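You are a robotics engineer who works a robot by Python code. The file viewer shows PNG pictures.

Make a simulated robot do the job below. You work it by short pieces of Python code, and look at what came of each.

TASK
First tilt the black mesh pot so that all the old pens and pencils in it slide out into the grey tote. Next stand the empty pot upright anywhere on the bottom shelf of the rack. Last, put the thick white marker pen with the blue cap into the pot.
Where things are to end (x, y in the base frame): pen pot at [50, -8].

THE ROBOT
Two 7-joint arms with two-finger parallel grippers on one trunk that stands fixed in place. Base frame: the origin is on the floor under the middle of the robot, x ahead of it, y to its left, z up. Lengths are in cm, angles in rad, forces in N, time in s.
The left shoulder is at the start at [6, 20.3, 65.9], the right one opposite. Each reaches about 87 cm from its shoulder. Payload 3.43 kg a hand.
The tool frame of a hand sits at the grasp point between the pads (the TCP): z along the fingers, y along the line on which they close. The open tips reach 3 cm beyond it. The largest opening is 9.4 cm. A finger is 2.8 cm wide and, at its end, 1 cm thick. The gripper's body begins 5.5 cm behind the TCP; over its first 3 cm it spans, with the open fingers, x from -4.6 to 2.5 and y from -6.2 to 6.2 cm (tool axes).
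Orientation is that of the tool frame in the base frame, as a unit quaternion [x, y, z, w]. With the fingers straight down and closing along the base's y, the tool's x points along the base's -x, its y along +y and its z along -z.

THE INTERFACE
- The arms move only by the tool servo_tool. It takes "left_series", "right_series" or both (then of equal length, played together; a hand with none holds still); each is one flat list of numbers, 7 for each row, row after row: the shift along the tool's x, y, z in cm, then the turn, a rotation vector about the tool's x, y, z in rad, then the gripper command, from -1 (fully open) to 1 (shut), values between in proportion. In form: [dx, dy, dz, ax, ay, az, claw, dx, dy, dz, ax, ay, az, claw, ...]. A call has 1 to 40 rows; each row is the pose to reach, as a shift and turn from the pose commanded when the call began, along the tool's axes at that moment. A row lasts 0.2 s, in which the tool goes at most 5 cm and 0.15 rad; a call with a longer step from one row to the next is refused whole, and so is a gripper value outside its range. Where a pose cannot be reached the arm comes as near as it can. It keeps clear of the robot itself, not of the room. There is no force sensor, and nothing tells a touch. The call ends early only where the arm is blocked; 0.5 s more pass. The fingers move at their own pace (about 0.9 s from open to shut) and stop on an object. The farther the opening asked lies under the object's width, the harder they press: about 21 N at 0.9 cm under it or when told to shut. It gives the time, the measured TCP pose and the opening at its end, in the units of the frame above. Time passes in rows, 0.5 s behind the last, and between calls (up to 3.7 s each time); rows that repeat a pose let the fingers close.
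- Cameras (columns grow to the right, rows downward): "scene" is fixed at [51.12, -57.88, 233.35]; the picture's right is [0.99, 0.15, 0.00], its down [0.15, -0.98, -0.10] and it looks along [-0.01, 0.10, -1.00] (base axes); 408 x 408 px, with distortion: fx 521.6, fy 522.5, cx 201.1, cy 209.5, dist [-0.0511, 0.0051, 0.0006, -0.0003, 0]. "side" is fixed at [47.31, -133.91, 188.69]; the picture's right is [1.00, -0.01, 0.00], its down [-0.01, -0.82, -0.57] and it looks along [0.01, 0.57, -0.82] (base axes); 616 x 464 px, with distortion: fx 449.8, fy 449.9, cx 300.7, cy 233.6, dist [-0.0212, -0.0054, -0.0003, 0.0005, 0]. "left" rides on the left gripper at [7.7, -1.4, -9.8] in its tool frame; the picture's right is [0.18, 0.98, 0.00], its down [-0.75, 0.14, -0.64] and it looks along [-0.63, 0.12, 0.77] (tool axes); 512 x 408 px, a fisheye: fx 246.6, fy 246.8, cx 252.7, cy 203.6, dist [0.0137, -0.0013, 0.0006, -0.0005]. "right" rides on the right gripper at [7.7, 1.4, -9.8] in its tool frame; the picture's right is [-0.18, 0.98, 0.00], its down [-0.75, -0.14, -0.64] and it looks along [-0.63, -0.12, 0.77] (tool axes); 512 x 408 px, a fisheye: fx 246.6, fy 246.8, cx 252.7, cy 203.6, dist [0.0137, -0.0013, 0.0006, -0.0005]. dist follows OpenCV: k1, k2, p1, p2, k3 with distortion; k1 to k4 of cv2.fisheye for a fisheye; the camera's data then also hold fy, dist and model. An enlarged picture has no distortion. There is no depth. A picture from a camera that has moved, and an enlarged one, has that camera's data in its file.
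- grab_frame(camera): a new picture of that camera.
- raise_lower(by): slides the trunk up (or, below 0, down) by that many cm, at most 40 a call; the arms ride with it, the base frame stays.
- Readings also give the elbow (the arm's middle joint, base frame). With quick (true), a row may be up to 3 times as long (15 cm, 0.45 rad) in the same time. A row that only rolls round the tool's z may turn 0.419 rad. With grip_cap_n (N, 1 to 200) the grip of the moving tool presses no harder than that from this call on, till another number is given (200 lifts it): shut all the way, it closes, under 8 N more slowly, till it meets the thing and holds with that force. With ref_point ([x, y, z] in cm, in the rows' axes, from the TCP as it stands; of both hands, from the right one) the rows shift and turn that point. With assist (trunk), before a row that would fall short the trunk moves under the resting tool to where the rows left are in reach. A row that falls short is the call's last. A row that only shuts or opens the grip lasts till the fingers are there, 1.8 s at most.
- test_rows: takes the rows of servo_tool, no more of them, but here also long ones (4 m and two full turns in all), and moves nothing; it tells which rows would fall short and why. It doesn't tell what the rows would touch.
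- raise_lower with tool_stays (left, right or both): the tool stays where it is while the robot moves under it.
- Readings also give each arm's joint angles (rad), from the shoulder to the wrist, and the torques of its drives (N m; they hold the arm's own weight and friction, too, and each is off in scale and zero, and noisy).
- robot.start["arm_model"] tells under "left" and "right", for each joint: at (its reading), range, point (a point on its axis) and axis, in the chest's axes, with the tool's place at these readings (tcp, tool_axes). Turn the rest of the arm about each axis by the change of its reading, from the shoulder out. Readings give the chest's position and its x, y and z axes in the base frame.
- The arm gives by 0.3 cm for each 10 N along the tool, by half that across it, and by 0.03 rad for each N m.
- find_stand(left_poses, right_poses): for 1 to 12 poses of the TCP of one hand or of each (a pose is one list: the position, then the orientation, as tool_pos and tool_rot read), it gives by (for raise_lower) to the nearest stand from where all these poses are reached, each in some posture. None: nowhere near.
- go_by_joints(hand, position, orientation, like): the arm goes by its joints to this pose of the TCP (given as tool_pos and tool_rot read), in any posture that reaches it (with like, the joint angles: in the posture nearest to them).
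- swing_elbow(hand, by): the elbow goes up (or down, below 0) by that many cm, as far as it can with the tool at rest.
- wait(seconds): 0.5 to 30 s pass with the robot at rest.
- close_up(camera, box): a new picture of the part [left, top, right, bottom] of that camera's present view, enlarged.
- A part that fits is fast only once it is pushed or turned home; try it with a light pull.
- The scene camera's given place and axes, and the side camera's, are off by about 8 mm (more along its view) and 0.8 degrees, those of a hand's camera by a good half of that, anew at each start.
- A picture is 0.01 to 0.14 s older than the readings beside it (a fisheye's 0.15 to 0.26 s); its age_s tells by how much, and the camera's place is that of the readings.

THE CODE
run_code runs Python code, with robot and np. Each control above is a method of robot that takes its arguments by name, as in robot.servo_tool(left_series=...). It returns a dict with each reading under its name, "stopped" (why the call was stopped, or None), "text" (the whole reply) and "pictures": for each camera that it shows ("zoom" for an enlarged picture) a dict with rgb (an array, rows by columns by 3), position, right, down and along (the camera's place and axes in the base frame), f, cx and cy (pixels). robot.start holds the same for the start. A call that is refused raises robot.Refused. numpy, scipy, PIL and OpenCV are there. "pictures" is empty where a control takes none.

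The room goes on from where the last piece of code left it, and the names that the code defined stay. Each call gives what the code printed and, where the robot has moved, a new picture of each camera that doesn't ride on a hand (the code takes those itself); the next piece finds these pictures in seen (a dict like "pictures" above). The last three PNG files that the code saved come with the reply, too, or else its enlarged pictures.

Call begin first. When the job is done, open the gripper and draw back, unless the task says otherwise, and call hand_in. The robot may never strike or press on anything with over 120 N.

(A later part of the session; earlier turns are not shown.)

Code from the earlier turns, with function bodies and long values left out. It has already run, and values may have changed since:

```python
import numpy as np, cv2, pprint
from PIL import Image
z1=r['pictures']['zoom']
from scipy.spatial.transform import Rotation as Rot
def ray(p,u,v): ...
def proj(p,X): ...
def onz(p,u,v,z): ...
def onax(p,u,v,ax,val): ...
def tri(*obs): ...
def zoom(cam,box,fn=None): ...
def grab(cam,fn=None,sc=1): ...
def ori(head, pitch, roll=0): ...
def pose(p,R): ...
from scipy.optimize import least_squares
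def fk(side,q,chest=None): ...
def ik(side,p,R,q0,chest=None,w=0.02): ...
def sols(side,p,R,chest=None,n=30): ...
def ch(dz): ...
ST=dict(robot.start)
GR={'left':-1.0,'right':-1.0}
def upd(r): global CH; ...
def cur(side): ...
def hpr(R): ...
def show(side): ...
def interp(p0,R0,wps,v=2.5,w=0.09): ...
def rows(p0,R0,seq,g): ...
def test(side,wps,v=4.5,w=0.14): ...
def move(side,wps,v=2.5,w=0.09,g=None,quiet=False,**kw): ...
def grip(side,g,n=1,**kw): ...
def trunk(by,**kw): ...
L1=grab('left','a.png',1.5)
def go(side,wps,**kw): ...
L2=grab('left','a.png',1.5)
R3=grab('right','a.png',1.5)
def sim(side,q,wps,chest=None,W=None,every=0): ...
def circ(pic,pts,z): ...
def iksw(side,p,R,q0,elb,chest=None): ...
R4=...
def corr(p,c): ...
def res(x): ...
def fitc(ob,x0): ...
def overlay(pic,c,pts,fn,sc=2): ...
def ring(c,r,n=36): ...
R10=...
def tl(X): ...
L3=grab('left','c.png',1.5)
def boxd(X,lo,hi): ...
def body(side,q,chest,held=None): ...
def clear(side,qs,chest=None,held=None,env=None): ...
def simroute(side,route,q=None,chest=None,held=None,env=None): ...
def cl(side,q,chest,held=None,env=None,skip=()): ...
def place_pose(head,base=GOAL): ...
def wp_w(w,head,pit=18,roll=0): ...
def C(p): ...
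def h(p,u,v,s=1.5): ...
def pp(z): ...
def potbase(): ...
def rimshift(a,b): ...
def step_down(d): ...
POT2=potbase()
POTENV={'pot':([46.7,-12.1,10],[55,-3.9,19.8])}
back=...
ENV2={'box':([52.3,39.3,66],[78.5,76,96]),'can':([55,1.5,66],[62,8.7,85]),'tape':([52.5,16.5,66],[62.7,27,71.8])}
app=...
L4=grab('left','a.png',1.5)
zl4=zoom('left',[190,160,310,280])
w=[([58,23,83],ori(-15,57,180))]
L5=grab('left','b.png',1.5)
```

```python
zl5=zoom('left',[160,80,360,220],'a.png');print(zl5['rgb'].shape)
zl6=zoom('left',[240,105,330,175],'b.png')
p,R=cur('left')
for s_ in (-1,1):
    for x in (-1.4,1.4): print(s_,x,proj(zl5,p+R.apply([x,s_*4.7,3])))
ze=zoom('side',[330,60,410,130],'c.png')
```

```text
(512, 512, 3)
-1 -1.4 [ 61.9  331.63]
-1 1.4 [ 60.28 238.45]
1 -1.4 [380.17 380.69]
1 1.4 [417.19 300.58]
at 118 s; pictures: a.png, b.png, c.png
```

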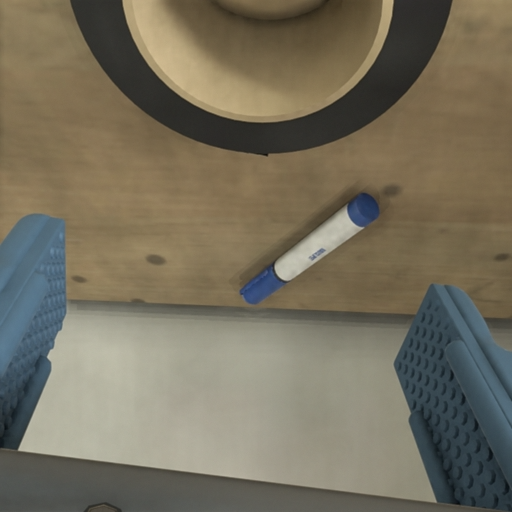

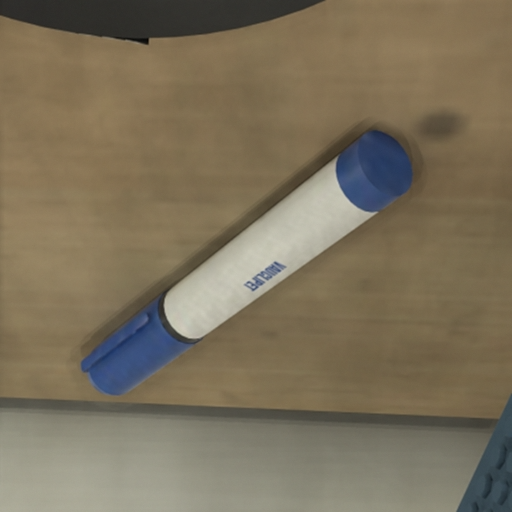

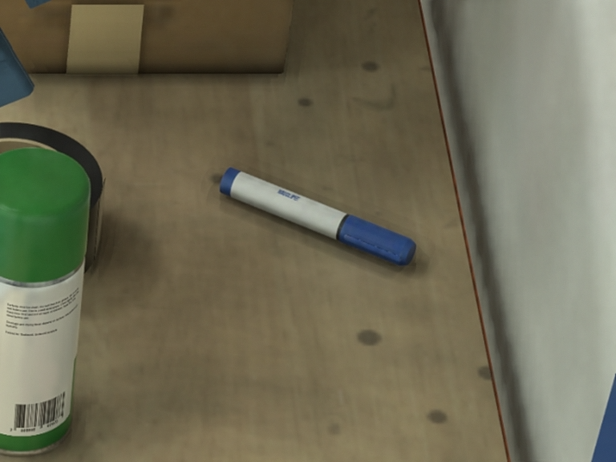

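```python
def g(p,u,v,s=1.5): return (p,(u+0.5)/s-0.5,(v+0.5)/s-0.5)
obs={'kA':[(zl5,156,260),(zl4,107,14)],
'kC':[g(L1,428,262),g(L2,399,128),g(L3,421,198),g(L4,435,87)],
'boxc':[g(L2,498,182),g(L4,569,160),g(L5,692,24)],
'plug':[(zl6,384,161),g(L4,419,234),g(L3,379,305),g(L2,384,244)],
'dpL':[g(L2,477,23),g(L3,484,43),g(L1,466,168)],
}
zpri={'kA':66.6,'kC':66.6,'boxc':66.6,'plug':67.55,'dpL':10.2}
p,R=cur('left')
tips=[(p+R.apply([1.4,-4.7,3]),zl5,65,221),(p+R.apply([-1.4,-4.7,3]),zl5,67,311),(p+R.apply([1.4,4.7,3]),zl5,433,284),(p+R.apply([-1.4,4.7,3]),zl5,395,365)]
names=list(obs);X0=np.array([onz(*obs[n][0],zpri[n]) for n in names])
def res(x):
    c=x[:6];X=x[6:].reshape(-1,3);o=list(c[:3]/0.4)+list(c[3:]/0.008)
    for n,Xi in zip(names,X):
        o.append((Xi[2]-zpri[n])/0.25)
        for pic,u,v in obs[n]: o+=list((proj(corr(pic,c),Xi)-[u,v])/pic['f']/0.005)
    for Xi,pic,u,v in tips: o+=list((proj(corr(pic,c),Xi)-[u,v])/pic['f']/0.005)
    return np.array(o)
s=least_squares(res,np.r_[np.zeros(6),X0.ravel()]);CL=s.x[:6];print(CL[:3],np.degrees(CL[3:]));print(dict(zip(names,s.x[6:].reshape(-1,3))));print(res(s.x))
def CLc(p): return corr(p,CL)
def hl(p,u,v,s=1.5): return (CLc(p),(u+0.5)/s-0.5,(v+0.5)/s-0.5)
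A=onz(CLc(zl6),384,161,67.55);Bm=onz(CLc(zl6),183,317,67.55);B=onz(CLc(zl6),110,374,67.55)
print(A,Bm,B,np.linalg.norm(B-A),np.degrees(np.arctan2(*(B-A)[1::-1])))
o1,d1=ray(CLc(zl6),336,160);o2,d2=ray(CLc(zl6),376,211);print('diam',np.linalg.norm(d1-d2)*np.linalg.norm(A-o1))
print('side',onz(ze,224,180,67.55),onz(ze,414,255,67.55),'box',onz(ze,282,72,66.6),onz(ze,30,72,66.6))
print('box base',[onz(*hl(L5,u,v),66.6) for u,v in((692,24),(640,118),(577,216))],'back edge',onz(CLc(zl6),250,407,66.6))
```

```text
[-0.13  0.24  0.22] [-0.78 -0.61  0.46]
{'kA': array([81.25, 12.54, 66.57]), 'kC': array([48.52, 25.37, 66.36]), 'boxc': array([54.73, 40.14, 66.29]), 'plug': array([73.2 , 27.05, 67.46]), 'dpL': array([52.42, 42.99, 10.2 ])}
[ -0.32   0.6    0.55  -1.7   -1.34   1.    -0.13  -0.22  -0.19   0.26   0.42  -0.97   2.96   0.82   2.29  -0.91 -10.38   0.42   5.03  -0.2   -1.25
  -1.5   -0.2   -0.16   1.52   0.86  -0.58  -0.36  -0.35  -0.38   0.35   0.8    0.48   0.73  -0.34  -0.53   0.01  -0.32  -0.37  -0.03  -0.54   0.48
   1.     0.71  -0.47   0.91   1.83  -0.72  -1.36  -0.86  -0.52]
[73.16 27.1  67.55] [80.74 22.1  67.55] [84.59 19.58 67.55] 13.678923008080424 -33.381484116710496
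diam 1.546073816578743
side [72.68 24.46 67.55] [84.05 16.95 67.55] box [77.69 37.01 66.6 ] [60.77 37.17 66.6 ]
box base [array([54.72, 39.84, 66.6 ]), array([63.59, 39.8 , 66.6 ]), array([78.51, 39.77, 66.6 ])] back edge [88.63 24.18 66.6 ]
at 118 s; pictures: none, as the robot has not moved
```

```python
del obs['kC'];names=list(obs);zpri['plug']=67.45;X0=np.array([onz(*obs[n][0],zpri[n]) for n in names])
s=least_squares(res,np.r_[np.zeros(6),X0.ravel()]);CL=s.x[:6];print(CL[:3],np.degrees(CL[3:]));print(dict(zip(names,s.x[6:].reshape(-1,3))));print(np.abs(res(s.x)).max())
A=onz(CLc(zl6),384,161,67.45);B=onz(CLc(zl6),110,374,67.45);m=(B-A)/np.linalg.norm(B-A);hm=np.degrees(np.arctan2(m[1],m[0]));print(A,B,hm)
ENV2['box']=([54.5,39.6,66],[78.7,76,96])
def grasp_ori(lean_head,pit,m):
    R=ori(lean_head,pit,180);z=R.apply([0,0,1.]);y=np.cross(z,m);y/=np.linalg.norm(y)
    if y@R.apply([0,1,0])<0:y=-y
    return Rot.from_matrix(np.c_[np.cross(y,z),y,z])
Rm=grasp_ori(-27,55,m);print(Rm.as_matrix(),hpr(Rm))
def grasp_pos(Rm,A,m,along=3.3,gap=0.3):
    # TCP so that the lowest fingertip corner is gap above the shelf and the marker axis lies in the closing mid-plane
    z=Rm.apply([0,0,1.]);low=min(Rm.apply([x,y,3])[2] for x in(-1.4,1.4) for y in(-1.8,1.8))
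    zt=66.6+gap-low;G=A+m*along
    c=Rm.apply([-0.0,0,2.4]);P=G-z*2.4
    n=np.cross(Rm.apply([0,1,0]),m);n*=np.sign(n[2]);P=P+n*(zt-P[2])/n[2];return P
Pm=grasp_pos(Rm,A,m);print(Pm,'marker pts in tool',Rm.inv().apply(A-Pm),Rm.inv().apply(B-Pm))
w=[([66,25,80],ori(-22,55,180)),(Pm+[-2,1,6],Rm)]
q=simroute('left',w+[(Pm,Rm)],env=ENV2);test('left',w+[(Pm,Rm)])
```

```text
[-0.12  0.22  0.28] [-0.79 -0.58  0.02]
{'kA': array([81.35, 12.5 , 66.58]), 'boxc': array([54.67, 39.95, 66.24]), 'plug': array([73.26, 27.02, 67.38]), 'dpL': array([52.38, 42.56, 10.21])}
1.7285226123302284
[73.22 27.04 67.45] [84.77 19.53 67.45] -33.06715045600721
[[-0.67  0.54  0.51]
 [ 0.48  0.84 -0.26]
 [-0.57  0.07 -0.82]] [ -27.     55.   -172.61]
[74.73 25.81 70.29] marker pts in tool [3.21 0.   1.23] [-8.1   0.    9.09]
sim end [-0.67  0.63 -1.12  1.28  0.69  1.   -0.9 ] elbow [24.82 19.41 97.6 ] err 0.0
   clear {'box': (5.2, 'wrist'), 'can': (7.9, 'finger'), 'tape': (5.7, 'finger')}
sim end [-0.34  0.82 -0.94  0.92  0.8   1.13 -1.09] elbow [32.1  21.94 91.23] err 0.0
   clear {'mid': (6.3, 'finger'), 'box': (2.4, 'wrist'), 'tape': (5.4, 'finger')}
sim end [-0.31  0.9  -0.9   0.95  0.85  1.02 -1.14] elbow [33.95 21.38 88.93] err 0.0
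   clear {'mid': (0.3, 'finger'), 'wall': (6.1, 'finger'), 'box': (2.5, 'wrist'), 'tape': (2.4, 'cam')}
TEST every row is in reach
at 118 s; pictures: scene, side
```

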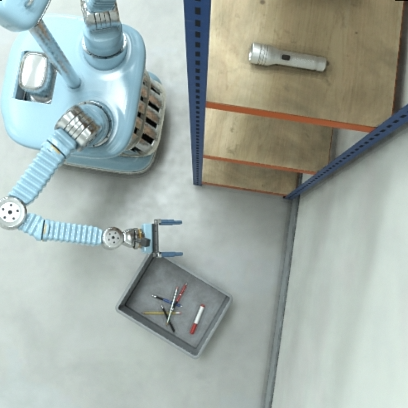

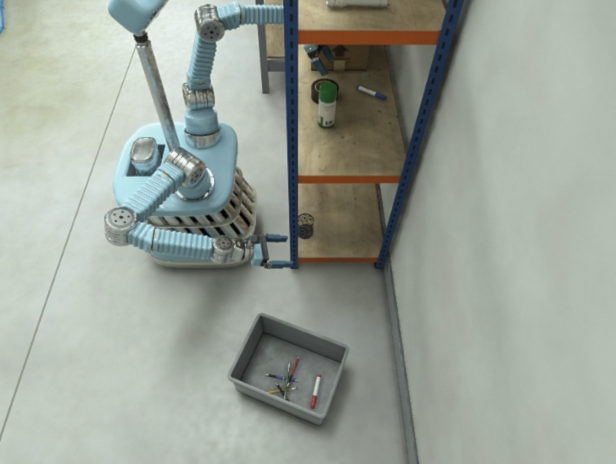

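```python
Rm=grasp_ori(-31,58,m);Pm=grasp_pos(Rm,A,m,along=3.6,gap=0.15);print(Pm,Rm.inv().apply(A-Pm),Rm.inv().apply(B-Pm))
w=[([66,25,80],ori(-22,56,180)),(Pm+[-1.2,0.6,4.5],Rm)]
q=simroute('left',w+[(Pm,Rm)],env=ENV2);r=test('left',w+[(Pm,Rm)])
if 'every row' in r['text']:
    move('left',w,v=1.8,g=0.1)
    L6=grab('left');p,R=cur('left');op=ST['left_opening']/2
    overlay(L6,CL,[A+(B-A)*t for t in np.linspace(0,1,12)]+[p+R.apply([x,y,3]) for x in(-1.4,0,1.4) for y in(-op,op)],'a.png',2)
    zl7=zoom('left',[170,70,340,220],'b.png')
    ze=zoom('side',[310,40,410,130],'c.png')
```

```text
[75.14 25.72 70.08] [3.37 0.   0.99] [-8.32  0.    8.29]
sim end [-0.66  0.64 -1.12  1.26  0.69  1.03 -0.88] elbow [25.1  19.27 97.42] err 0.0
   clear {'box': (5.4, 'wrist'), 'can': (7.9, 'finger'), 'tape': (5.7, 'finger')}
sim end [-0.26  0.92 -0.93  0.75  0.81  1.24 -1.  ] elbow [34.38 22.55 88.23] err 0.0
   clear {'mid': (4.8, 'finger'), 'wall': (7.0, 'finger'), 'box': (2.7, 'wrist'), 'tape': (5.3, 'finger')}
sim end [-0.25  0.97 -0.9   0.8   0.84  1.15 -1.04] elbow [35.34 22.01 86.82] err 0.0
   clear {'mid': (0.3, 'finger'), 'wall': (5.8, 'finger'), 'box': (2.7, 'wrist'), 'tape': (2.8, 'cam')}
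TEST every row is in reach
left pos [74.1  26.26 74.58] hpr [ -31.26   57.85 -178.01] open 4.27 q [-0.25  0.91 -0.91  0.73  0.8   1.24 -0.99] elbow [34.16 22.66 88.37] chest z 68.62 t 121.5
at 122 s; pictures: scene, side, a.png, b.png, c.png
```

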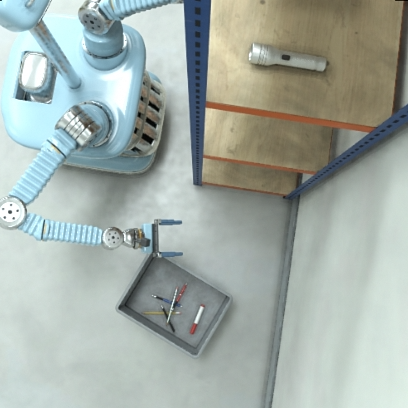

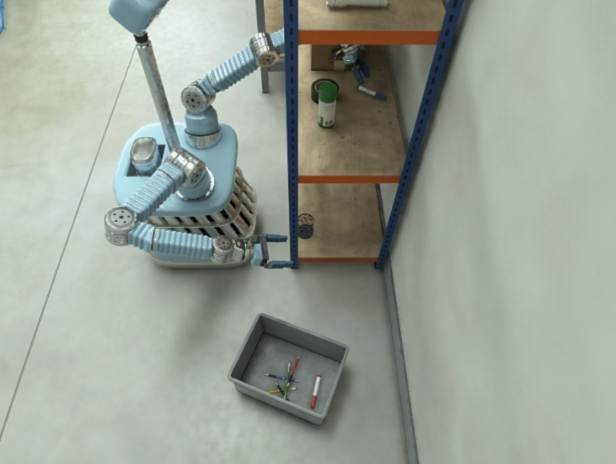

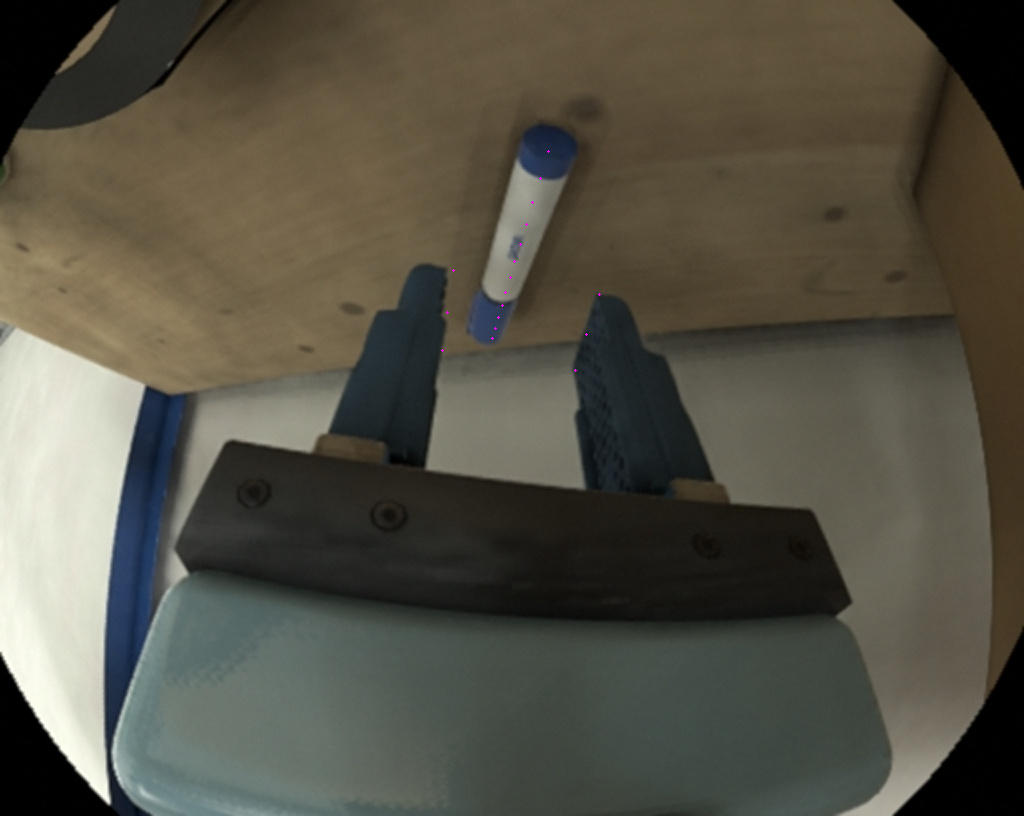

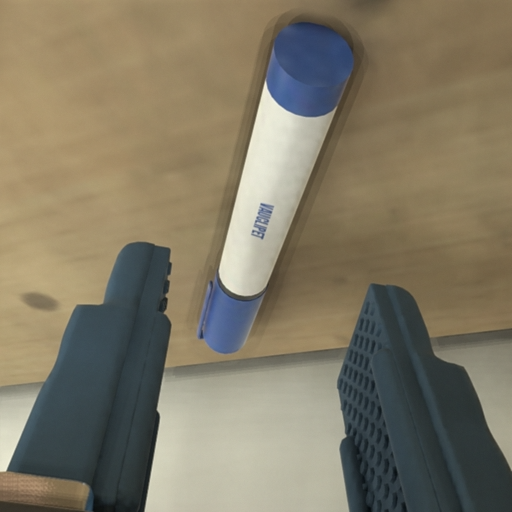

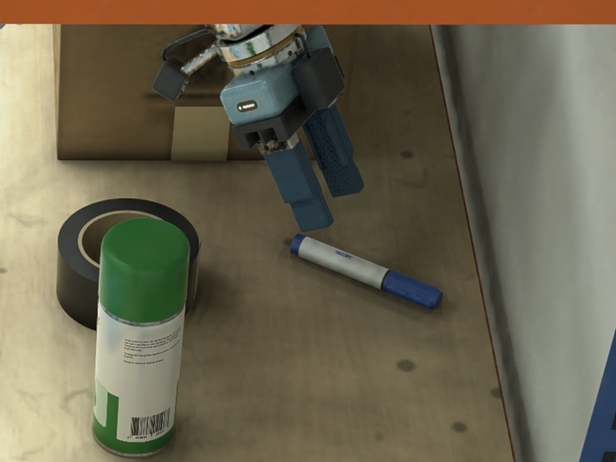

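```python
print('plug',tri((CLc(zl7),314,55),(CLc(zl6),384,161)),'knot',tri(hl(L6,585,107,2),(CLc(zl6),440,124)))
A=onz(CLc(zl7),314,55,67.45);B2=onz(CLc(zl7),225,335,67.45);m=(B2-A)/np.linalg.norm(B2-A);B=A+m*13.7;print(A,B2,np.degrees(np.arctan2(m[1],m[0])))
Rm=grasp_ori(-31.5,58,m);Pm=grasp_pos(Rm,A,m,along=3.6,gap=0.15);print(Pm)
move('left',[(Pm+[0,0,1.0],Rm)],v=1.0,g=0.25)
move('left',[(Pm+[0,0,1.0],Rm)],v=1.0)
print(ST['left_joint torques'])
def stepL(d):
    p,R=cur('left');v=R.inv().apply(d)
    upd(robot.servo_tool(left_series=([float(a) for a in v]+[0,0,0,GR['left']])*2))
    print(cur('left')[0],ST['left_joint torques'])
for i in range(6):
    t0=np.array(ST['left_joint torques']);stepL([0,0,-0.22]);t1=np.array(ST['left_joint torques'])
    if abs(t1[1]-t0[1])>1.2 or abs(t1[5]-t0[5])>0.25 or abs(t1[3]-t0[3])>0.8: print('contact');break
zl8=zoom('left',[170,70,340,220],'a.png')
ze=zoom('side',[335,55,400,115],'b.png')
```

```text
plug (array([73.18, 27.11, 67.36]), [0.12, 0.12]) knot (array([72.58, 28.34, 66.76]), [0.15, 0.15])
[72.99 27.24 67.45] [84.   19.68 67.45] -34.45119684868673
[74.86 25.85 70.09]
left pos [74.63 25.8  71.24] hpr [ -31.89   57.77 -176.49] open 3.56 q [-0.25  0.93 -0.88  0.81  0.81  1.16 -1.07] elbow [34.82 22.4  87.54] chest z 68.62 t 123.1
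left pos [74.97 25.89 71.  ] hpr [ -31.07   57.98 -176.2 ] open 3.56 q [-0.25  0.94 -0.88  0.8   0.81  1.16 -1.05] elbow [34.75 22.65 87.5 ] chest z 68.62 t 123.7
[-7.08, -18.39, -1.52, -6.4, 0.54, -0.34, -0.1]
[74.84 25.74 70.92] [-7.31, -18.59, -1.43, -6.35, 0.56, -0.41, -0.14]
[74.99 25.94 70.67] [-7.48, -18.75, -1.46, -6.24, 0.57, -0.45, -0.13]
[74.88 25.79 70.3 ] [-7.47, -18.71, -1.65, -6.24, 0.51, -0.41, -0.1]
[75.06 25.83 69.88] [-7.63, -18.94, -1.64, -6.22, 0.51, -0.4, -0.1]
[74.85 25.81 69.87] [-6.39, -16.58, -1.52, -4.8, 0.01, 0.07, -0.17]
contact
at 127 s; pictures: scene, side, a.png, b.png
```

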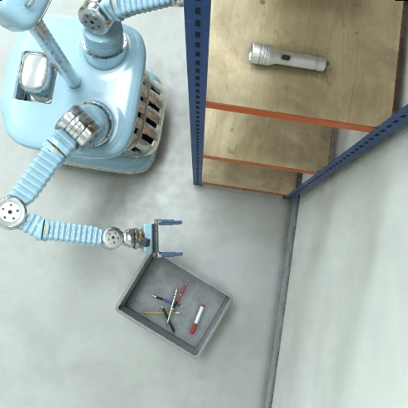

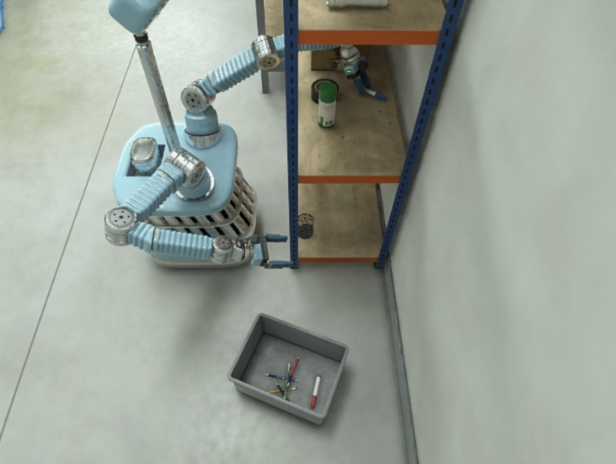

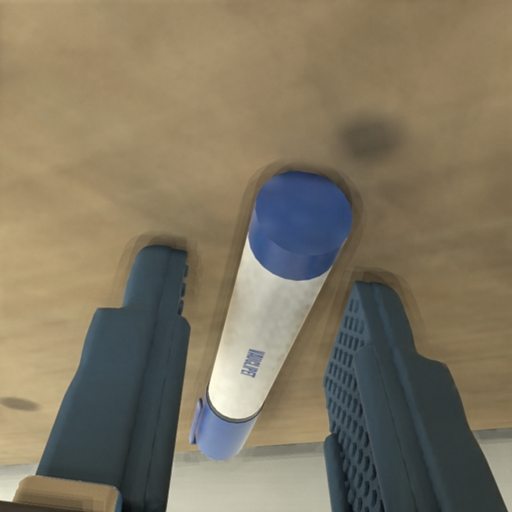

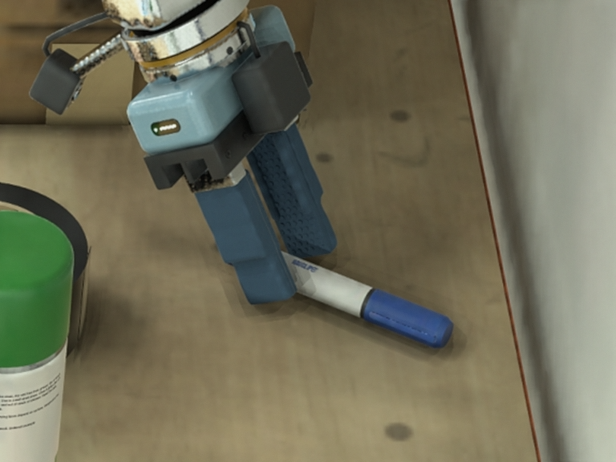

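```python
stepL([0,0,0.2])
grip('left',1.0,n=4,grip_cap_n=20);print(ST['left_joint torques'])
zl9=zoom('left',[170,70,340,220],'a.png')
p,R=cur('left');MA_T=R.inv().apply(A-p);MB_T=R.inv().apply(B-p);print(MA_T,MB_T)
if 1.0<ST['left_opening']<2.2:
    move('left',[(p+[-1,0,4],R)],v=1.0)
    zl10=zoom('left',[170,70,340,220],'b.png')
    ze=zoom('side',[335,50,400,110],'c.png')
```

```text
[75.06 25.71 70.03] [-7.33, -18.52, -1.64, -6.54, 0.54, -0.4, -0.13]
left pos [74.97 25.84 70.01] hpr [ -31.32   58.06 -176.45] open 1.58 q [-0.25  0.94 -0.87  0.82  0.8   1.14 -1.07] elbow [35.14 22.11 87.2 ] chest z 68.62 t 128.8
[-7.22, -18.42, -1.62, -6.58, 0.54, -0.36, -0.09]
[ 3.41 -0.05  0.89] [-8.22 -0.07  8.13]
left pos [73.87 25.84 74.01] hpr [ -31.38   58.07 -176.39] open 1.58 q [-0.28  0.91 -0.94  0.78  0.82  1.22 -1.03] elbow [34.04 22.12 88.57] chest z 68.61 t 131.0
at 131 s; pictures: scene, side, a.png, b.png, c.png
```

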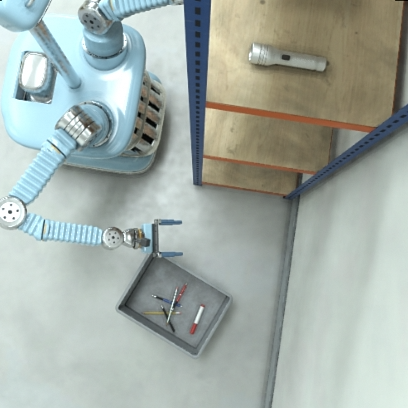

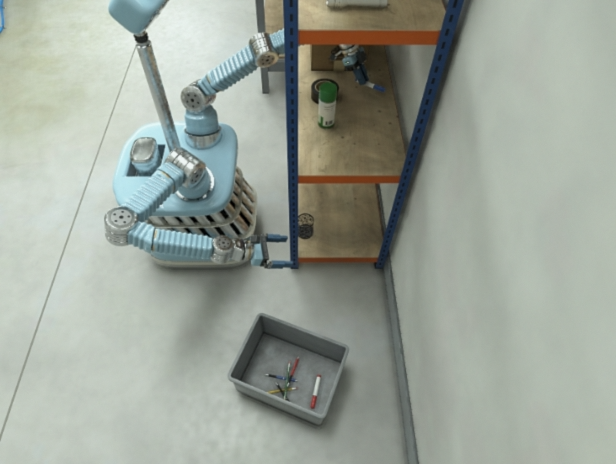

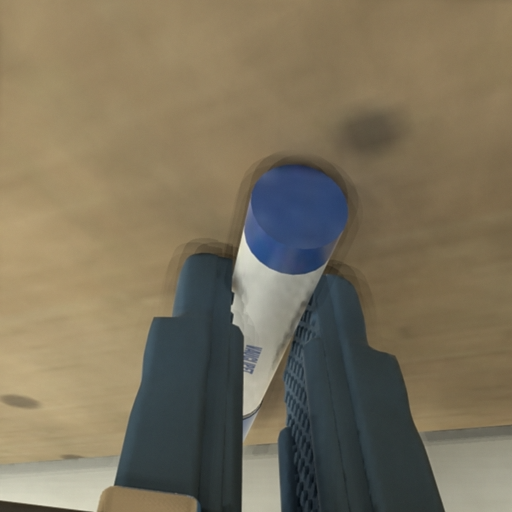

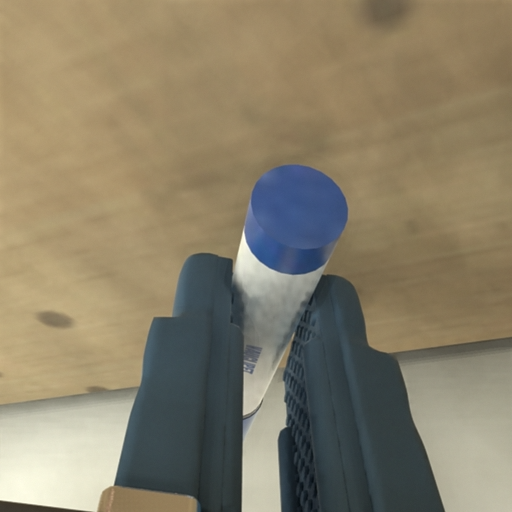

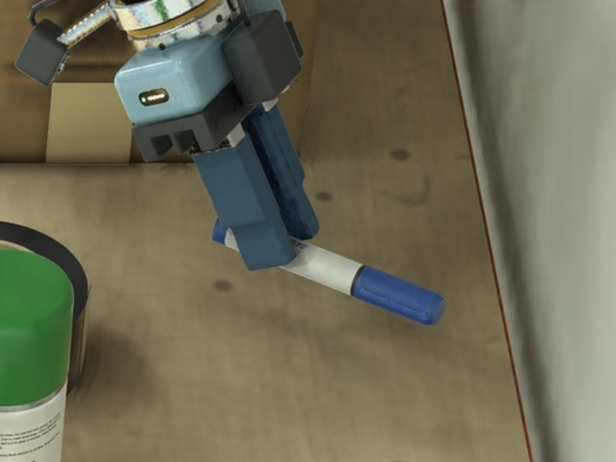

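```python
HM=[(MA_T+(MB_T-MA_T)*t,1.0) for t in (0,0.5,0.95)]
w=[([66,25,81],ori(-24,56,180)),([52,23,85],ori(-12,56,180)),([30,24,88],ori(0,60,180))]
q=simroute('left',w,held=HM,env=ENV2)
go('left',w,v=2.5,w=0.08)
zl11=zoom('left',[170,70,340,220],'a.png')
def drop_pose(head,pit,tipz,off=0.0):
    R=ori(head,pit);hh=np.array([np.cos(np.radians(head)),np.sin(np.radians(head)),0])
    return np.array([POT2[0],POT2[1],tipz])+hh*off-R.apply(MB_T),R
for cz in (68.6,55):
    c=np.array([0,0,cz]);print('chest',cz)
    out=sols('left',*drop_pose(-45,40,11,-0.8),c,n=16)
```

```text
sim end [-0.65  0.64 -1.12  1.22  0.7   1.08 -0.91] elbow [25.31 19.5  97.31] err 0.0
   clear {'mid': (4.4, 'held'), 'wall': (2.7, 'held'), 'box': (3.2, 'wrist'), 'tape': (4.8, 'held')}
sim end [-1.55  0.44 -1.78  1.73  0.4   0.91 -0.58] elbow [  9.76  18.07 102.95] err 0.0
   clear {'box': (5.2, 'wrist'), 'tape': (5.7, 'held')}
sim end [-2.17  0.91 -2.57  2.08  0.4   1.25 -0.59] elbow [-6.61  7.61 98.26] err 1.59
   clear {}
TEST every row is in reach
left pos [29.77 24.   88.02] hpr [  0.12  60.09 179.88] open 1.58 q [-0.81 -0.56 -0.1   2.08 -0.65  1.43  0.65] elbow [-4.26 41.55 93.79] chest z 68.57 t 136.3
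chest 68.6
[-1.07  2.06 -0.85  1.7  -0.14 -1.11 -2.28] elbow [22.36 -8.75 59.93] margin 0.0
[-0.65  1.74 -0.49  1.7   2.86  0.99  0.23] elbow [33.58 -0.27 66.88] margin 0.0
[-0.58  1.7  -0.42  1.7  -0.3  -0.97 -3.  ] elbow [34.9   1.61 67.27] margin 0.0
[-0.15  1.6  -0.04  1.7  -0.32 -0.83  2.71] elbow [39.74 13.87 66.09] margin 0.29
[ 0.09  1.62  0.18  1.7   2.86  0.75 -0.78] elbow [39.97 20.66 63.03] margin 0.0
[ 0.21  1.65  0.3   1.7  -0.24 -0.71  2.16] elbow [39.32 23.98 60.77] margin 0.41
[ 0.56  1.82  0.61  1.7  -0.06 -0.65  1.5 ] elbow [34.56 31.01 52.67] margin 0.24
[ 0.59  1.84  0.64  1.7  -0.04 -0.64  1.44] elbow [34.   31.37 51.95] margin 0.22
[ 0.84  2.06  0.85  1.7   0.13 -0.66  0.87] elbow [27.42 32.8  44.76] margin 0.0
chest 55
[-1.39  2.06 -1.13  2.03 -0.28 -1.29 -1.83] elbow [ 14.54 -12.45  48.47] margin 0.0
[-1.07  1.59 -0.81  2.03 -0.39 -1.09 -2.44] elbow [24.82 -7.78 61.86] margin 0.47
[-0.89  1.44 -0.63  2.03 -0.39 -0.99 -2.71] elbow [29.36 -2.84 65.41] margin 0.29
[-0.68  1.32 -0.43  2.03 -0.36 -0.9  -3.  ] elbow [33.35  3.16 67.15] margin 0.0
[-0.46  1.25 -0.21  2.03  2.85  0.82 -0.15] elbow [36.41  9.43 67.1 ] margin 0.01
[-0.42  1.24 -0.17  2.03  2.86  0.81 -0.21] elbow [36.86 10.58 66.92] margin 0.0
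[-0.42  1.24 -0.17  2.03  2.86  0.81 -0.21] elbow [36.86 10.58 66.92] margin 0.0
[-0.17  1.23  0.08  2.03 -0.17 -0.76  2.58] elbow [38.94 17.44 64.75] margin 0.42
[ 0.52  1.55  0.77  2.03  0.26 -0.8   1.39] elbow [36.96 33.66 48.05] margin 0.5
[ 0.6   1.64  0.85  2.03  0.3  -0.83  1.23] elbow [35.62 34.68 44.95] margin 0.42
[ 0.61  1.65  0.86  2.03 -2.83  0.84 -1.93] elbow [35.39 34.8  44.47] margin 0.03
[ 0.88  2.06  1.13  2.03  0.39 -1.02  0.59] elbow [27.25 33.86 31.58] margin 0.0
[ 2.22 -1.47  2.47  2.03 -0.39 -1.01 -2.66] elbow [28.44 -3.98 64.81] margin 0.0
at 136 s; pictures: scene, side, a.png
```

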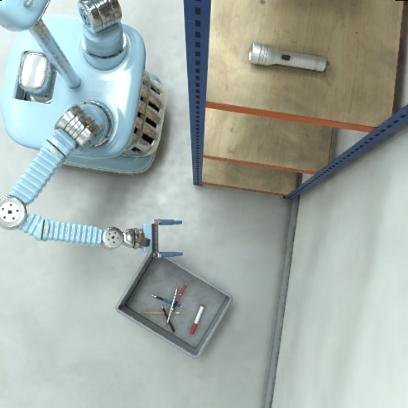

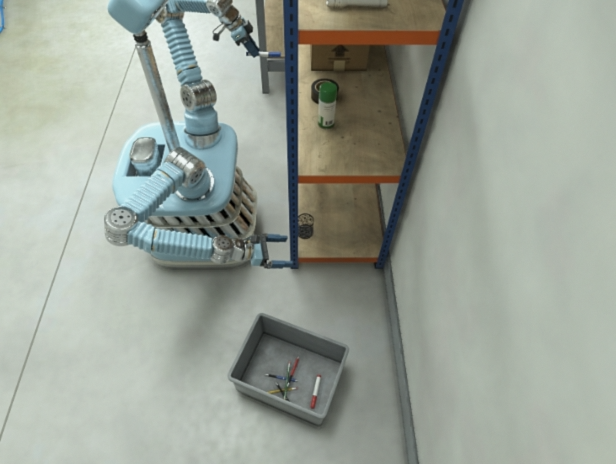

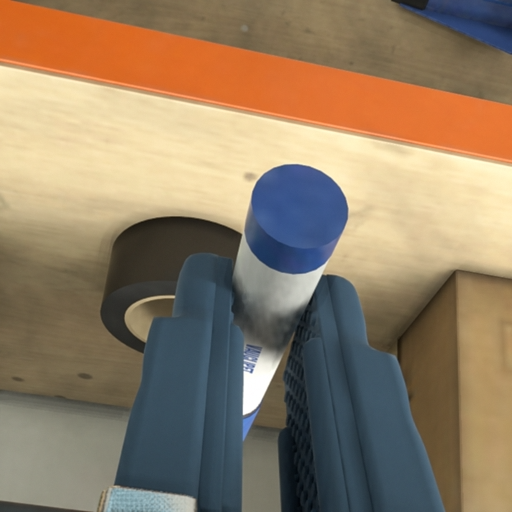

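```python
c=np.array([0,0,52.])
ENV3=dict(POTENV,dust=([51,42,10],[78,80,17]),trolley=([33,84,0],[90,140,100]))
entry=wp_w([24,50,52],-60,40)
out=sols('left',*entry,c,n=16)
r3=[wp_w([31,32,44],-75,40),wp_w([36,14,48],-60,40),drop_pose(-50,40,23,-0.8),drop_pose(-50,40,11,-0.8)]
print([w[0] for w in r3])
for elb in ([0,52,62],[8,50,68]):
    qs=iksw('left',*entry,[1.6,1.0,1.1,2.3,0.4,0.8,1.5],np.array(elb),c);print('START',qs,fk('left',qs,c)[2][3]);clear('left',[qs],c,HM,ENV3)
    q=simroute('left',r3,q=qs,chest=c,held=HM,env=ENV3)
```

```text
[-1.   -0.78 -1.66  2.26 -0.27  0.77  1.5 ] elbow [-4.08 49.74 67.11] margin 0.3
[-0.15  0.94 -1.57  2.26  1.23  1.75 -0.01] elbow [33.77 26.71 71.47] margin 0.26
[-0.15  0.92 -1.56  2.26  1.23  1.73 -0.  ] elbow [33.43 26.92 71.88] margin 0.28
[-1.05 -1.36 -1.35  2.26  2.24 -1.13 -1.01] elbow [-7.7  51.89 49.14] margin 0.11
[-1.05 -1.39 -1.33  2.26  2.22 -1.15 -0.98] elbow [-7.59 51.82 48.13] margin 0.08
[-1.07 -1.47 -1.29  2.26 -0.98  1.22  2.21] elbow [-7.19 51.56 45.55] margin 0.0
[-1.07 -1.47 -1.29  2.26  2.16 -1.22 -0.93] elbow [-7.18 51.56 45.55] margin 0.0
[ 0.22  0.31 -0.87  2.26  0.9   1.13  0.33] elbow [17.74 36.5  80.2 ] margin 0.3
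[ 0.36  0.27 -0.71  2.26  0.86  1.08  0.37] elbow [16.23 37.41 80.25] margin 0.3
[ 0.51  0.25 -0.54  2.26 -2.32 -1.04 -2.74] elbow [14.92 38.22 80.2 ] margin 0.27
[ 1.25  0.22  0.28  2.26 -2.48 -0.92 -2.58] elbow [10.29 41.04 79.35] margin 0.3
[1.45 0.24 0.51 2.26 0.61 0.89 0.62] elbow [ 8.97 41.83 78.91] margin 0.3
[ 2.15  0.99  1.6   2.26  2.59 -0.86 -1.36] elbow [-6.55 51.23 61.03] margin 0.11
[array([35.06, 16.83, 30.82]), array([43.85,  0.4 , 34.82]), array([49.68, -6.7 , 34.52]), array([49.68, -6.7 , 22.52])]
START [ 2.15  0.89  1.55  2.26 -0.43  0.81  1.66] [-5.58 50.64 63.89]
   clear {'plate': (6.6, 'finger')}
sim end [ 1.37  0.88  0.98  2.47 -0.7   0.25  1.92] elbow [14.35 52.23 62.18] err 0.0
   clear {'plate': (3.3, 'hand'), 'skirt': (7.1, 'held'), 'skirt2': (4.9, 'finger')}
sim end [ 0.33  0.73  0.53  2.39 -0.2  -0.35  2.23] elbow [30.46 34.44 71.83] err 0.0
   clear {'mid': (4.1, 'fore'), 'pot': (4.9, 'held'), 'plate': (4.6, 'hand'), 'skirt': (7.3, 'held'), 'skirt2': (5.1, 'finger')}
sim end [-0.02  0.85  0.38  2.18  0.12 -0.45  2.24] elbow [33.8  25.38 71.81] err 0.0
   clear {'postR': (5.8, 'finger'), 'mid': (0.7, 'fore'), 'pot': (2.9, 'held')}
sim end [ 0.08  1.18  0.33  2.06 -0.08 -0.62  2.21] elbow [38.99 24.9  60.87] err 0.0
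   clear {'postR': (5.8, 'finger'), 'mid': (-2.3, 'elbow'), 'bot': (0.3, 'held'), 'pot': (-4.5, 'held')}
START [2.05 0.52 1.26 2.26 0.14 0.75 1.1 ] [ 0.64 46.89 73.48]
   clear {'plate': (6.6, 'finger')}
sim end [ 1.25  0.76  0.84  2.47 -0.03  0.2   1.27] elbow [16.47 50.18 65.8 ] err 0.0
   clear {'plate': (3.3, 'hand'), 'skirt': (7.1, 'held'), 'skirt2': (4.9, 'finger')}
sim end [ 0.56  0.86  0.79  2.39  0.34 -0.36  1.58] elbow [30.77 39.12 66.94] err 0.0
   clear {'mid': (4.1, 'fore'), 'pot': (4.9, 'held'), 'plate': (4.6, 'hand'), 'skirt': (7.3, 'held'), 'skirt2': (5.1, 'finger')}
sim end [ 0.28  1.    0.73  2.18  0.52 -0.55  1.64] elbow [35.7 31.5 65.5] err 0.0
   clear {'postR': (5.8, 'finger'), 'mid': (0.0, 'fore'), 'pot': (2.9, 'held')}
sim end [ 0.37  1.33  0.65  2.06  0.22 -0.64  1.63] elbow [38.45 31.79 53.45] err 0.0
   clear {'postR': (5.8, 'finger'), 'mid': (-0.6, 'elbow'), 'bot': (0.3, 'held'), 'pot': (-4.5, 'held')}
at 136 s; pictures: none, as the robot has not moved
```

```python
for cz in (47,):
  c=np.array([0,0,cz*1.0])
  entry=wp_w([28,52,42],-60,30)
  r3=[wp_w([32,32,41],-76,28),wp_w([34,14,42.5],-60,28),drop_pose(-45,28,22.5,0),drop_pose(-45,36,11,-0.8)]
  print([w[0] for w in r3])
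  for elb in ([0,54,45],[0,52,56]):
    qs=iksw('left',*entry,[1.9,1.2,1.4,2.2,-0.4,0.8,1.7],np.array(elb),c);print('START',qs,fk('left',qs,c)[2][3]);clear('left',[qs],c,HM,ENV3)
    q=simroute('left',r3,q=qs,chest=c,held=HM,env=ENV3)
```

```text
[array([36.38, 14.44, 31.38]), array([43.05, -1.68, 32.88]), array([48.46, -5.69, 33.57]), array([49.  , -6.24, 22.43])]
START [ 1.98  1.28  1.57  2.11 -0.68  0.94  1.86] [-3.67 53.42 45.46]
   clear {}
sim end [ 1.54  1.18  1.31  2.45 -0.9   0.49  2.17] elbow [10.37 54.53 47.43] err 0.0
   clear {'plate': (5.6, 'hand'), 'skirt2': (7.1, 'hand')}
sim end [ 0.4   0.77  0.6   2.46 -0.43 -0.53  2.38] elbow [30.66 35.79 65.54] err 0.0
   clear {'mid': (5.5, 'fore'), 'pot': (2.3, 'held'), 'plate': (6.1, 'hand'), 'skirt2': (7.2, 'hand')}
sim end [ 0.09  0.81  0.49  2.33 -0.01 -0.73  2.34] elbow [33.09 28.38 66.81] err 0.0
   clear {'postR': (6.4, 'finger'), 'mid': (3.1, 'fore'), 'pot': (1.9, 'held')}
sim end [ 0.05  1.08  0.36  2.19 -0.02 -0.75  2.27] elbow [37.75 25.23 59.51] err 0.0
   clear {'postR': (6.0, 'finger'), 'mid': (-0.7, 'elbow'), 'bot': (0.3, 'held'), 'pot': (-4.7, 'held')}
START [ 1.92  0.92  1.31  2.11 -0.18  0.77  1.4 ] [-0.44 52.93 56.39]
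   clear {}
sim end [ 1.44  0.93  1.13  2.45 -0.24  0.32  1.54] elbow [13.03 52.96 55.75] err 0.0
   clear {'plate': (5.6, 'hand'), 'skirt2': (7.1, 'hand')}
sim end [ 0.67  0.96  0.91  2.46  0.04 -0.47  1.76] elbow [30.75 41.53 58.26] err 0.0
   clear {'mid': (6.3, 'elbow'), 'pot': (2.3, 'held'), 'plate': (6.1, 'hand'), 'skirt2': (7.2, 'hand')}
sim end [ 0.42  1.03  0.87  2.33  0.25 -0.78  1.82] elbow [34.96 35.05 58.55] err 0.0
   clear {'postR': (6.4, 'finger'), 'mid': (2.2, 'elbow'), 'pot': (1.9, 'held')}
sim end [ 0.36  1.24  0.69  2.19  0.2  -0.78  1.76] elbow [37.96 32.3  51.72] err 0.0
   clear {'postR': (6.0, 'finger'), 'mid': (2.2, 'elbow'), 'bot': (0.3, 'held'), 'pot': (-4.7, 'held')}
at 136 s; pictures: none, as the robot has not moved
```

```python
w=[([18,55,84],ori(45,62,180))]
q=simroute('left',w,held=HM,env=ENV3)
if go('left',w,v=3,w=0.1):
    trunk(47-ST['chest position'][2]);show('left');show('right')
    hop=wp_w([12,58,50],10,35)
    qs=iksw('left',*hop,[2.0,0.8,1.2,2.1,0.0,0.0,1.4],np.array([-6,46,65]));print(hop[0],qs,fk('left',qs)[2][3])
    q0=np.array(ST['left_joint angles'])
    for f in np.linspace(0,1,9):
        t,R,pts=fk('left',q0+(qs-q0)*f);print(t,'tip',t+R.apply(MB_T),'wrist',pts[5],'elbow',pts[3])
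    L7=grab('left','a.png',1.5)
```

```text
sim end [-0.5  -0.92 -0.46  1.92 -1.08  1.61  0.55] elbow [-15.41  41.04  86.04] err 0.0
   clear {}
TEST every row is in reach
left pos [18.34 54.73 84.01] hpr [ 44.35  61.81 179.52] open 1.58 q [-0.5  -0.91 -0.46  1.92 -1.07  1.61  0.56] elbow [-15.17  41.21  86.09] chest z 68.57 t 140.2
trunk None [0.05, 0.02, 47.19] [-2.6, 22.4]
left pos [18.43 54.83 62.59] hpr [ 44.35  61.81 179.52] open 1.58 q [-0.51 -0.92 -0.46  1.92 -1.08  1.61  0.56] elbow [-15.25  41.35  64.64] chest z 47.19 t 143.4
right pos [ 41.29 -50.46  37.57] hpr [ 9.8  17.95  0.15] open 9.4 q [ 2.18  1.07  1.54  2.17 -0.05  0.13  1.62] elbow [ -8.23 -50.92  53.33] chest z 47.19 t 143.4
[28.54 60.92 38.24] [2.25 0.24 0.95 2.14 1.36 0.65 0.69] [ 1.91 40.73 74.83]
[18.34 54.87 62.68] tip [26.26 62.63 59.4 ] wrist [11.42 48.09 80.75] elbow [-15.25  41.29  64.65]
[19.45 48.39 64.87] tip [26.99 56.2  60.9 ] wrist [13.02 42.72 83.49] elbow [-15.    33.87  71.13]
[23.37 43.05 63.72] tip [30.23 50.7  58.42] wrist [17.82 39.72 83.18] elbow [-11.05  28.06  76.3 ]
[28.26 39.9  59.97] tip [34.02 47.1  52.99] wrist [23.26 40.02 79.84] elbow [-4.94 25.14 79.68]
[32.74 39.32 54.89] tip [37.11 45.67 46.28] wrist [27.   43.21 74.19] elbow [ 1.41 25.49 81.11]
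[35.92 41.45 49.71] tip [38.91 46.53 39.76] wrist [27.63 47.95 67.29] elbow [ 6.16 28.62 80.8 ]
[36.96 46.31 45.08] tip [38.91 49.83 34.24] wrist [24.86 52.7  60.35] elbow [ 8.01 33.29 79.22]
[34.78 53.32 41.22] tip [36.31 55.18 29.91] wrist [19.32 56.25 54.35] elbow [ 6.46 37.87 77.01]
[28.54 60.92 38.24] tip [30.44 61.33 26.84] wrist [12. 58. 50.] elbow [ 1.91 40.73 74.83]
at 143 s; pictures: scene, side, a.png
```

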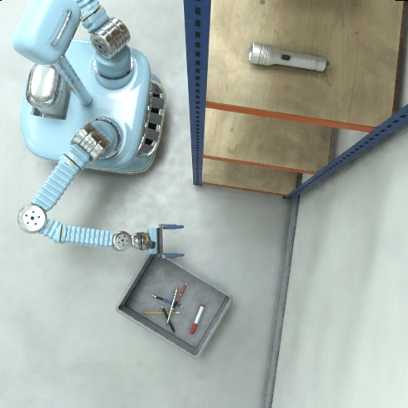

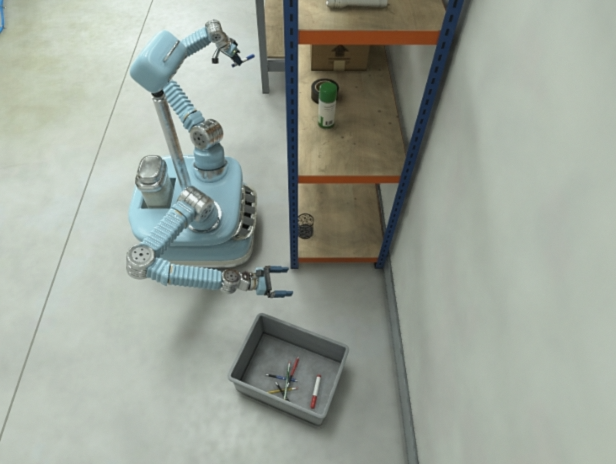

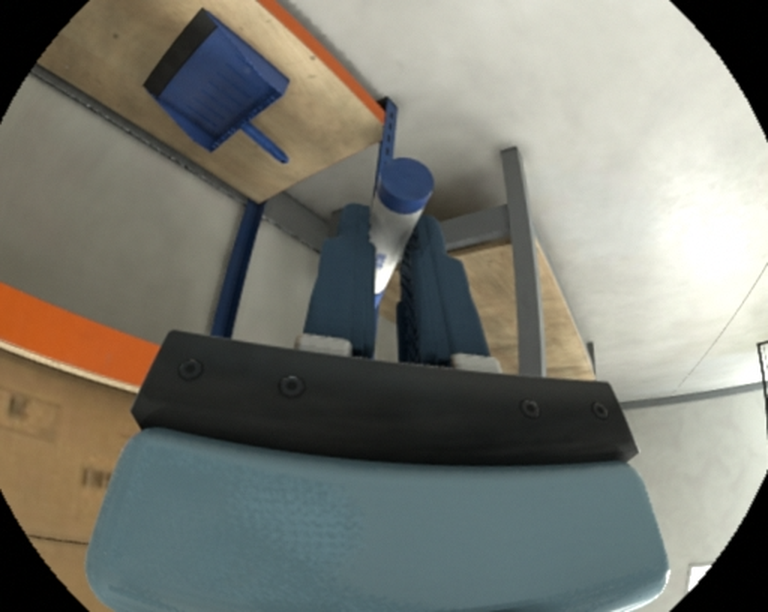

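```python
q0=np.array(ST['left_joint angles']);entry=wp_w([28,52,42],-60,30)
for qs in ([1.9,0.45,0.2,1.9,0.2,0.9,1.2],[2.0,0.6,0.5,1.8,0.0,0.9,1.4]):
    qs=np.array(qs);mx=[]
    for f in np.linspace(0,1,11):
        t,R,pts=fk('left',q0+(qs-q0)*f);mx.append((t+R.apply(MB_T))[0])
    print(np.array(mx),t,hpr(R),'wrist',pts[5],'elbow',pts[3],'tip',t+R.apply(MB_T))
    q=simroute('left',[wp_w([20,58,46],-10,45),entry,wp_w([32,32,41],-76,28),wp_w([34,14,42.5],-60,28)],q=qs,held=HM,env=ENV3)
```

```text
[26.26 24.69 24.06 23.57 22.47 20.27 16.83 12.38  7.39  2.43 -2.  ] [ 3.87 55.98 23.77] [-56.6   62.8  -53.83] wrist [-1.29 63.8  42.  ] elbow [ 0.77 46.76 68.87] tip [-2.   52.89 14.29]
sim end [1.81 0.38 0.72 2.06 0.92 0.5  0.89] elbow [ 4.73 45.39 70.99] err 0.0
   clear {}
sim end [1.59 0.54 0.76 2.11 0.51 0.85 0.74] elbow [ 8.16 48.75 66.76] err 0.0
   clear {}
sim end [1.24 0.71 0.88 2.45 0.6  0.37 0.72] elbow [16.39 49.42 62.67] err 0.0
   clear {'plate': (5.5, 'hand'), 'skirt2': (7.1, 'hand')}
sim end [ 0.91  1.35  1.2   2.46  0.64 -0.64  0.92] elbow [29.49 45.48 44.85] err 0.0
   clear {'pot': (2.3, 'held'), 'plate': (6.0, 'hand'), 'skirt2': (7.1, 'hand')}
[26.26 24.93 25.06 25.59 25.46 23.9  20.74 16.35 11.5   7.04  3.52] [ 9.07 57.67 21.06] [-57.21  59.99 -49.77] wrist [ 3.52 66.28 38.82] elbow [-1.62 48.93 65.06] tip [ 3.52 54.79 11.34]
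sim end [2.06 0.52 1.07 2.06 0.52 0.37 1.22] elbow [ 0.15 47.01 68.4 ] err 0.0
   clear {}
sim end [1.79 0.7  1.06 2.11 0.22 0.77 1.01] elbow [ 3.87 51.08 62.83] err 0.0
   clear {}
sim end [1.35 0.82 1.01 2.45 0.22 0.32 1.08] elbow [14.72 51.41 59.48] err 0.0
   clear {'plate': (5.5, 'hand'), 'skirt2': (7.1, 'hand')}
sim end [ 0.81  1.15  1.07  2.46  0.39 -0.53  1.28] elbow [30.4  44.3  51.74] err 0.0
   clear {'pot': (2.3, 'held'), 'plate': (6.0, 'hand'), 'skirt2': (7.1, 'hand')}
at 143 s; pictures: none, as the robot has not moved
```

```python
qs=np.array([2.0,0.35,0.55,1.8,0.1,0.6,1.4]);mx=[]
for f in np.linspace(0,1,11):
    t,R,pts=fk('left',q0+(qs-q0)*f);mx.append((t+R.apply(MB_T))[0])
print(np.array(mx),t,hpr(R),'tip',t+R.apply(MB_T))
if max(mx)<32 and t[2]>28:
    r=upd(robot.go_by_joints(hand='left',position=[float(a) for a in t],orientation=[float(a) for a in R.as_quat()],like=[float(a) for a in qs]));print(r['stopped']);show('left')
    zl11=zoom('left',[170,70,340,220],'a.png')
    rr=[wp_w([20,58,46],-35,40),entry,wp_w([32,32,41],-76,28),wp_w([34,14,42.5],-60,28)]
    q=simroute('left',rr,held=HM,env=ENV3);test('left',rr)
```

```text
[26.26 25.18 25.64 26.81 27.73 27.59 25.93 22.65 18.   12.36  6.06] [11.87 68.67 30.17] [17.12 74.4  23.25] tip [ 6.06 70.35 20.31]
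None
left pos [11.86 68.65 30.09] hpr [16.99 74.59 23.12] open 1.58 q [1.93 0.33 0.46 1.8  0.16 0.61 1.35] elbow [ 2.55 44.38 71.76] chest z 47.05 t 147.9
sim end [1.94 0.43 0.9  2.06 0.56 0.75 0.89] elbow [ 2.66 46.03 69.94] err 0.0
   clear {}
sim end [1.69 0.6  0.9  2.11 0.39 0.81 0.85] elbow [ 6.22 49.75 65.18] err 0.0
   clear {}
sim end [1.3  0.76 0.95 2.46 0.44 0.34 0.88] elbow [15.52 50.37 61.2 ] err 0.0
   clear {'plate': (5.6, 'hand'), 'skirt2': (7.1, 'hand')}
sim end [ 0.86  1.25  1.15  2.46  0.54 -0.58  1.08] elbow [29.96 45.13 48.11] err 0.0
   clear {'pot': (2.3, 'held'), 'plate': (6.0, 'hand'), 'skirt2': (7.2, 'hand')}
TEST every row is in reach
at 148 s; pictures: scene, side, a.png
```

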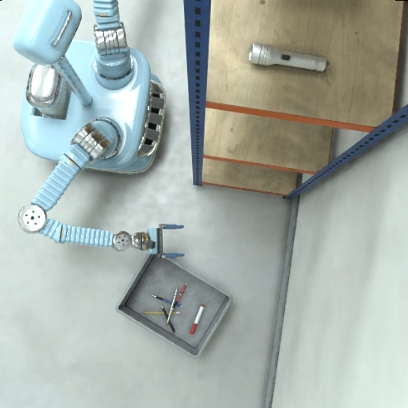

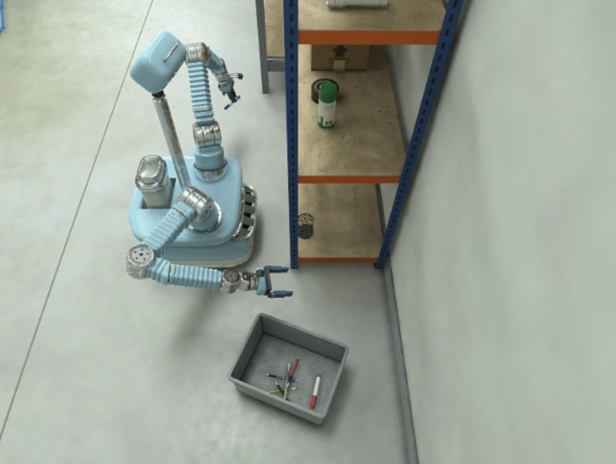

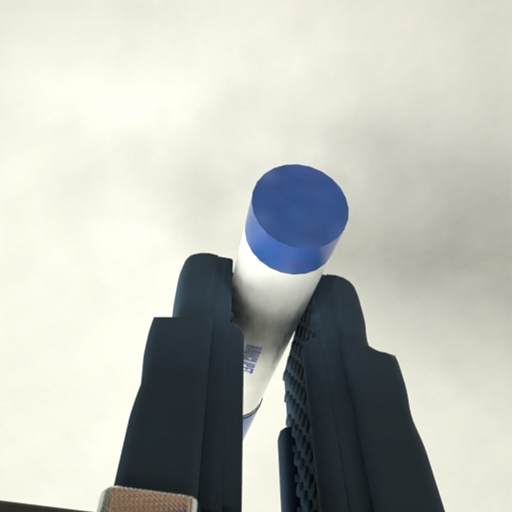

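```python
ok=go('left',rr[:2],v=3,w=0.1) and go('left',[rr[2]],v=2.5,w=0.08)
if ok:
    L8=grab('left');overlay(L8,CL,ring(POT2,4.05)+ring(POT2+[0,0,9.7],4.05),'a.png',1.5)
    r4=[wp_w([34,14,44],-60,28),drop_pose(-45,30,23.5,0),drop_pose(-45,36,11,-0.6)]
    q=simroute('left',r4,held=HM,env=ENV3);test('left',r4)
```

```text
TEST every row is in reach
left pos [36.98 36.8  31.84] hpr [-60.19  29.93  -0.01] open 1.58 q [1.62 0.55 0.8  2.1  0.49 0.86 0.77] elbow [ 7.58 48.77 66.69] chest z 47.02 t 151.5
TEST every row is in reach
left pos [36.28 14.02 31.29] hpr [-75.4   28.12   0.1 ] open 1.58 q [1.27 0.72 0.91 2.47 0.58 0.35 0.74] elbow [16.09 49.67 62.12] chest z 47.09 t 154.2
sim end [ 0.89  1.28  1.22  2.47  0.66 -0.62  0.97] elbow [29.68 45.42 47.29] err 0.0
   clear {'pot': (3.6, 'held'), 'plate': (5.9, 'hand'), 'skirt2': (7.2, 'hand')}
sim end [ 0.65  1.42  1.25  2.32  0.58 -0.98  1.16] elbow [35.27 38.46 44.95] err 0.0
   clear {'postR': (6.2, 'finger'), 'pot': (3.3, 'held')}
sim end [ 0.67  1.6   1.02  2.18  0.4  -0.93  1.13] elbow [34.9  36.91 38.2 ] err 0.0
   clear {'postR': (5.8, 'finger'), 'bot': (0.3, 'held'), 'pot': (-4.8, 'held'), 'plate': (5.5, 'upper')}
TEST every row is in reach
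at 154 s; pictures: scene, side, a.png
```

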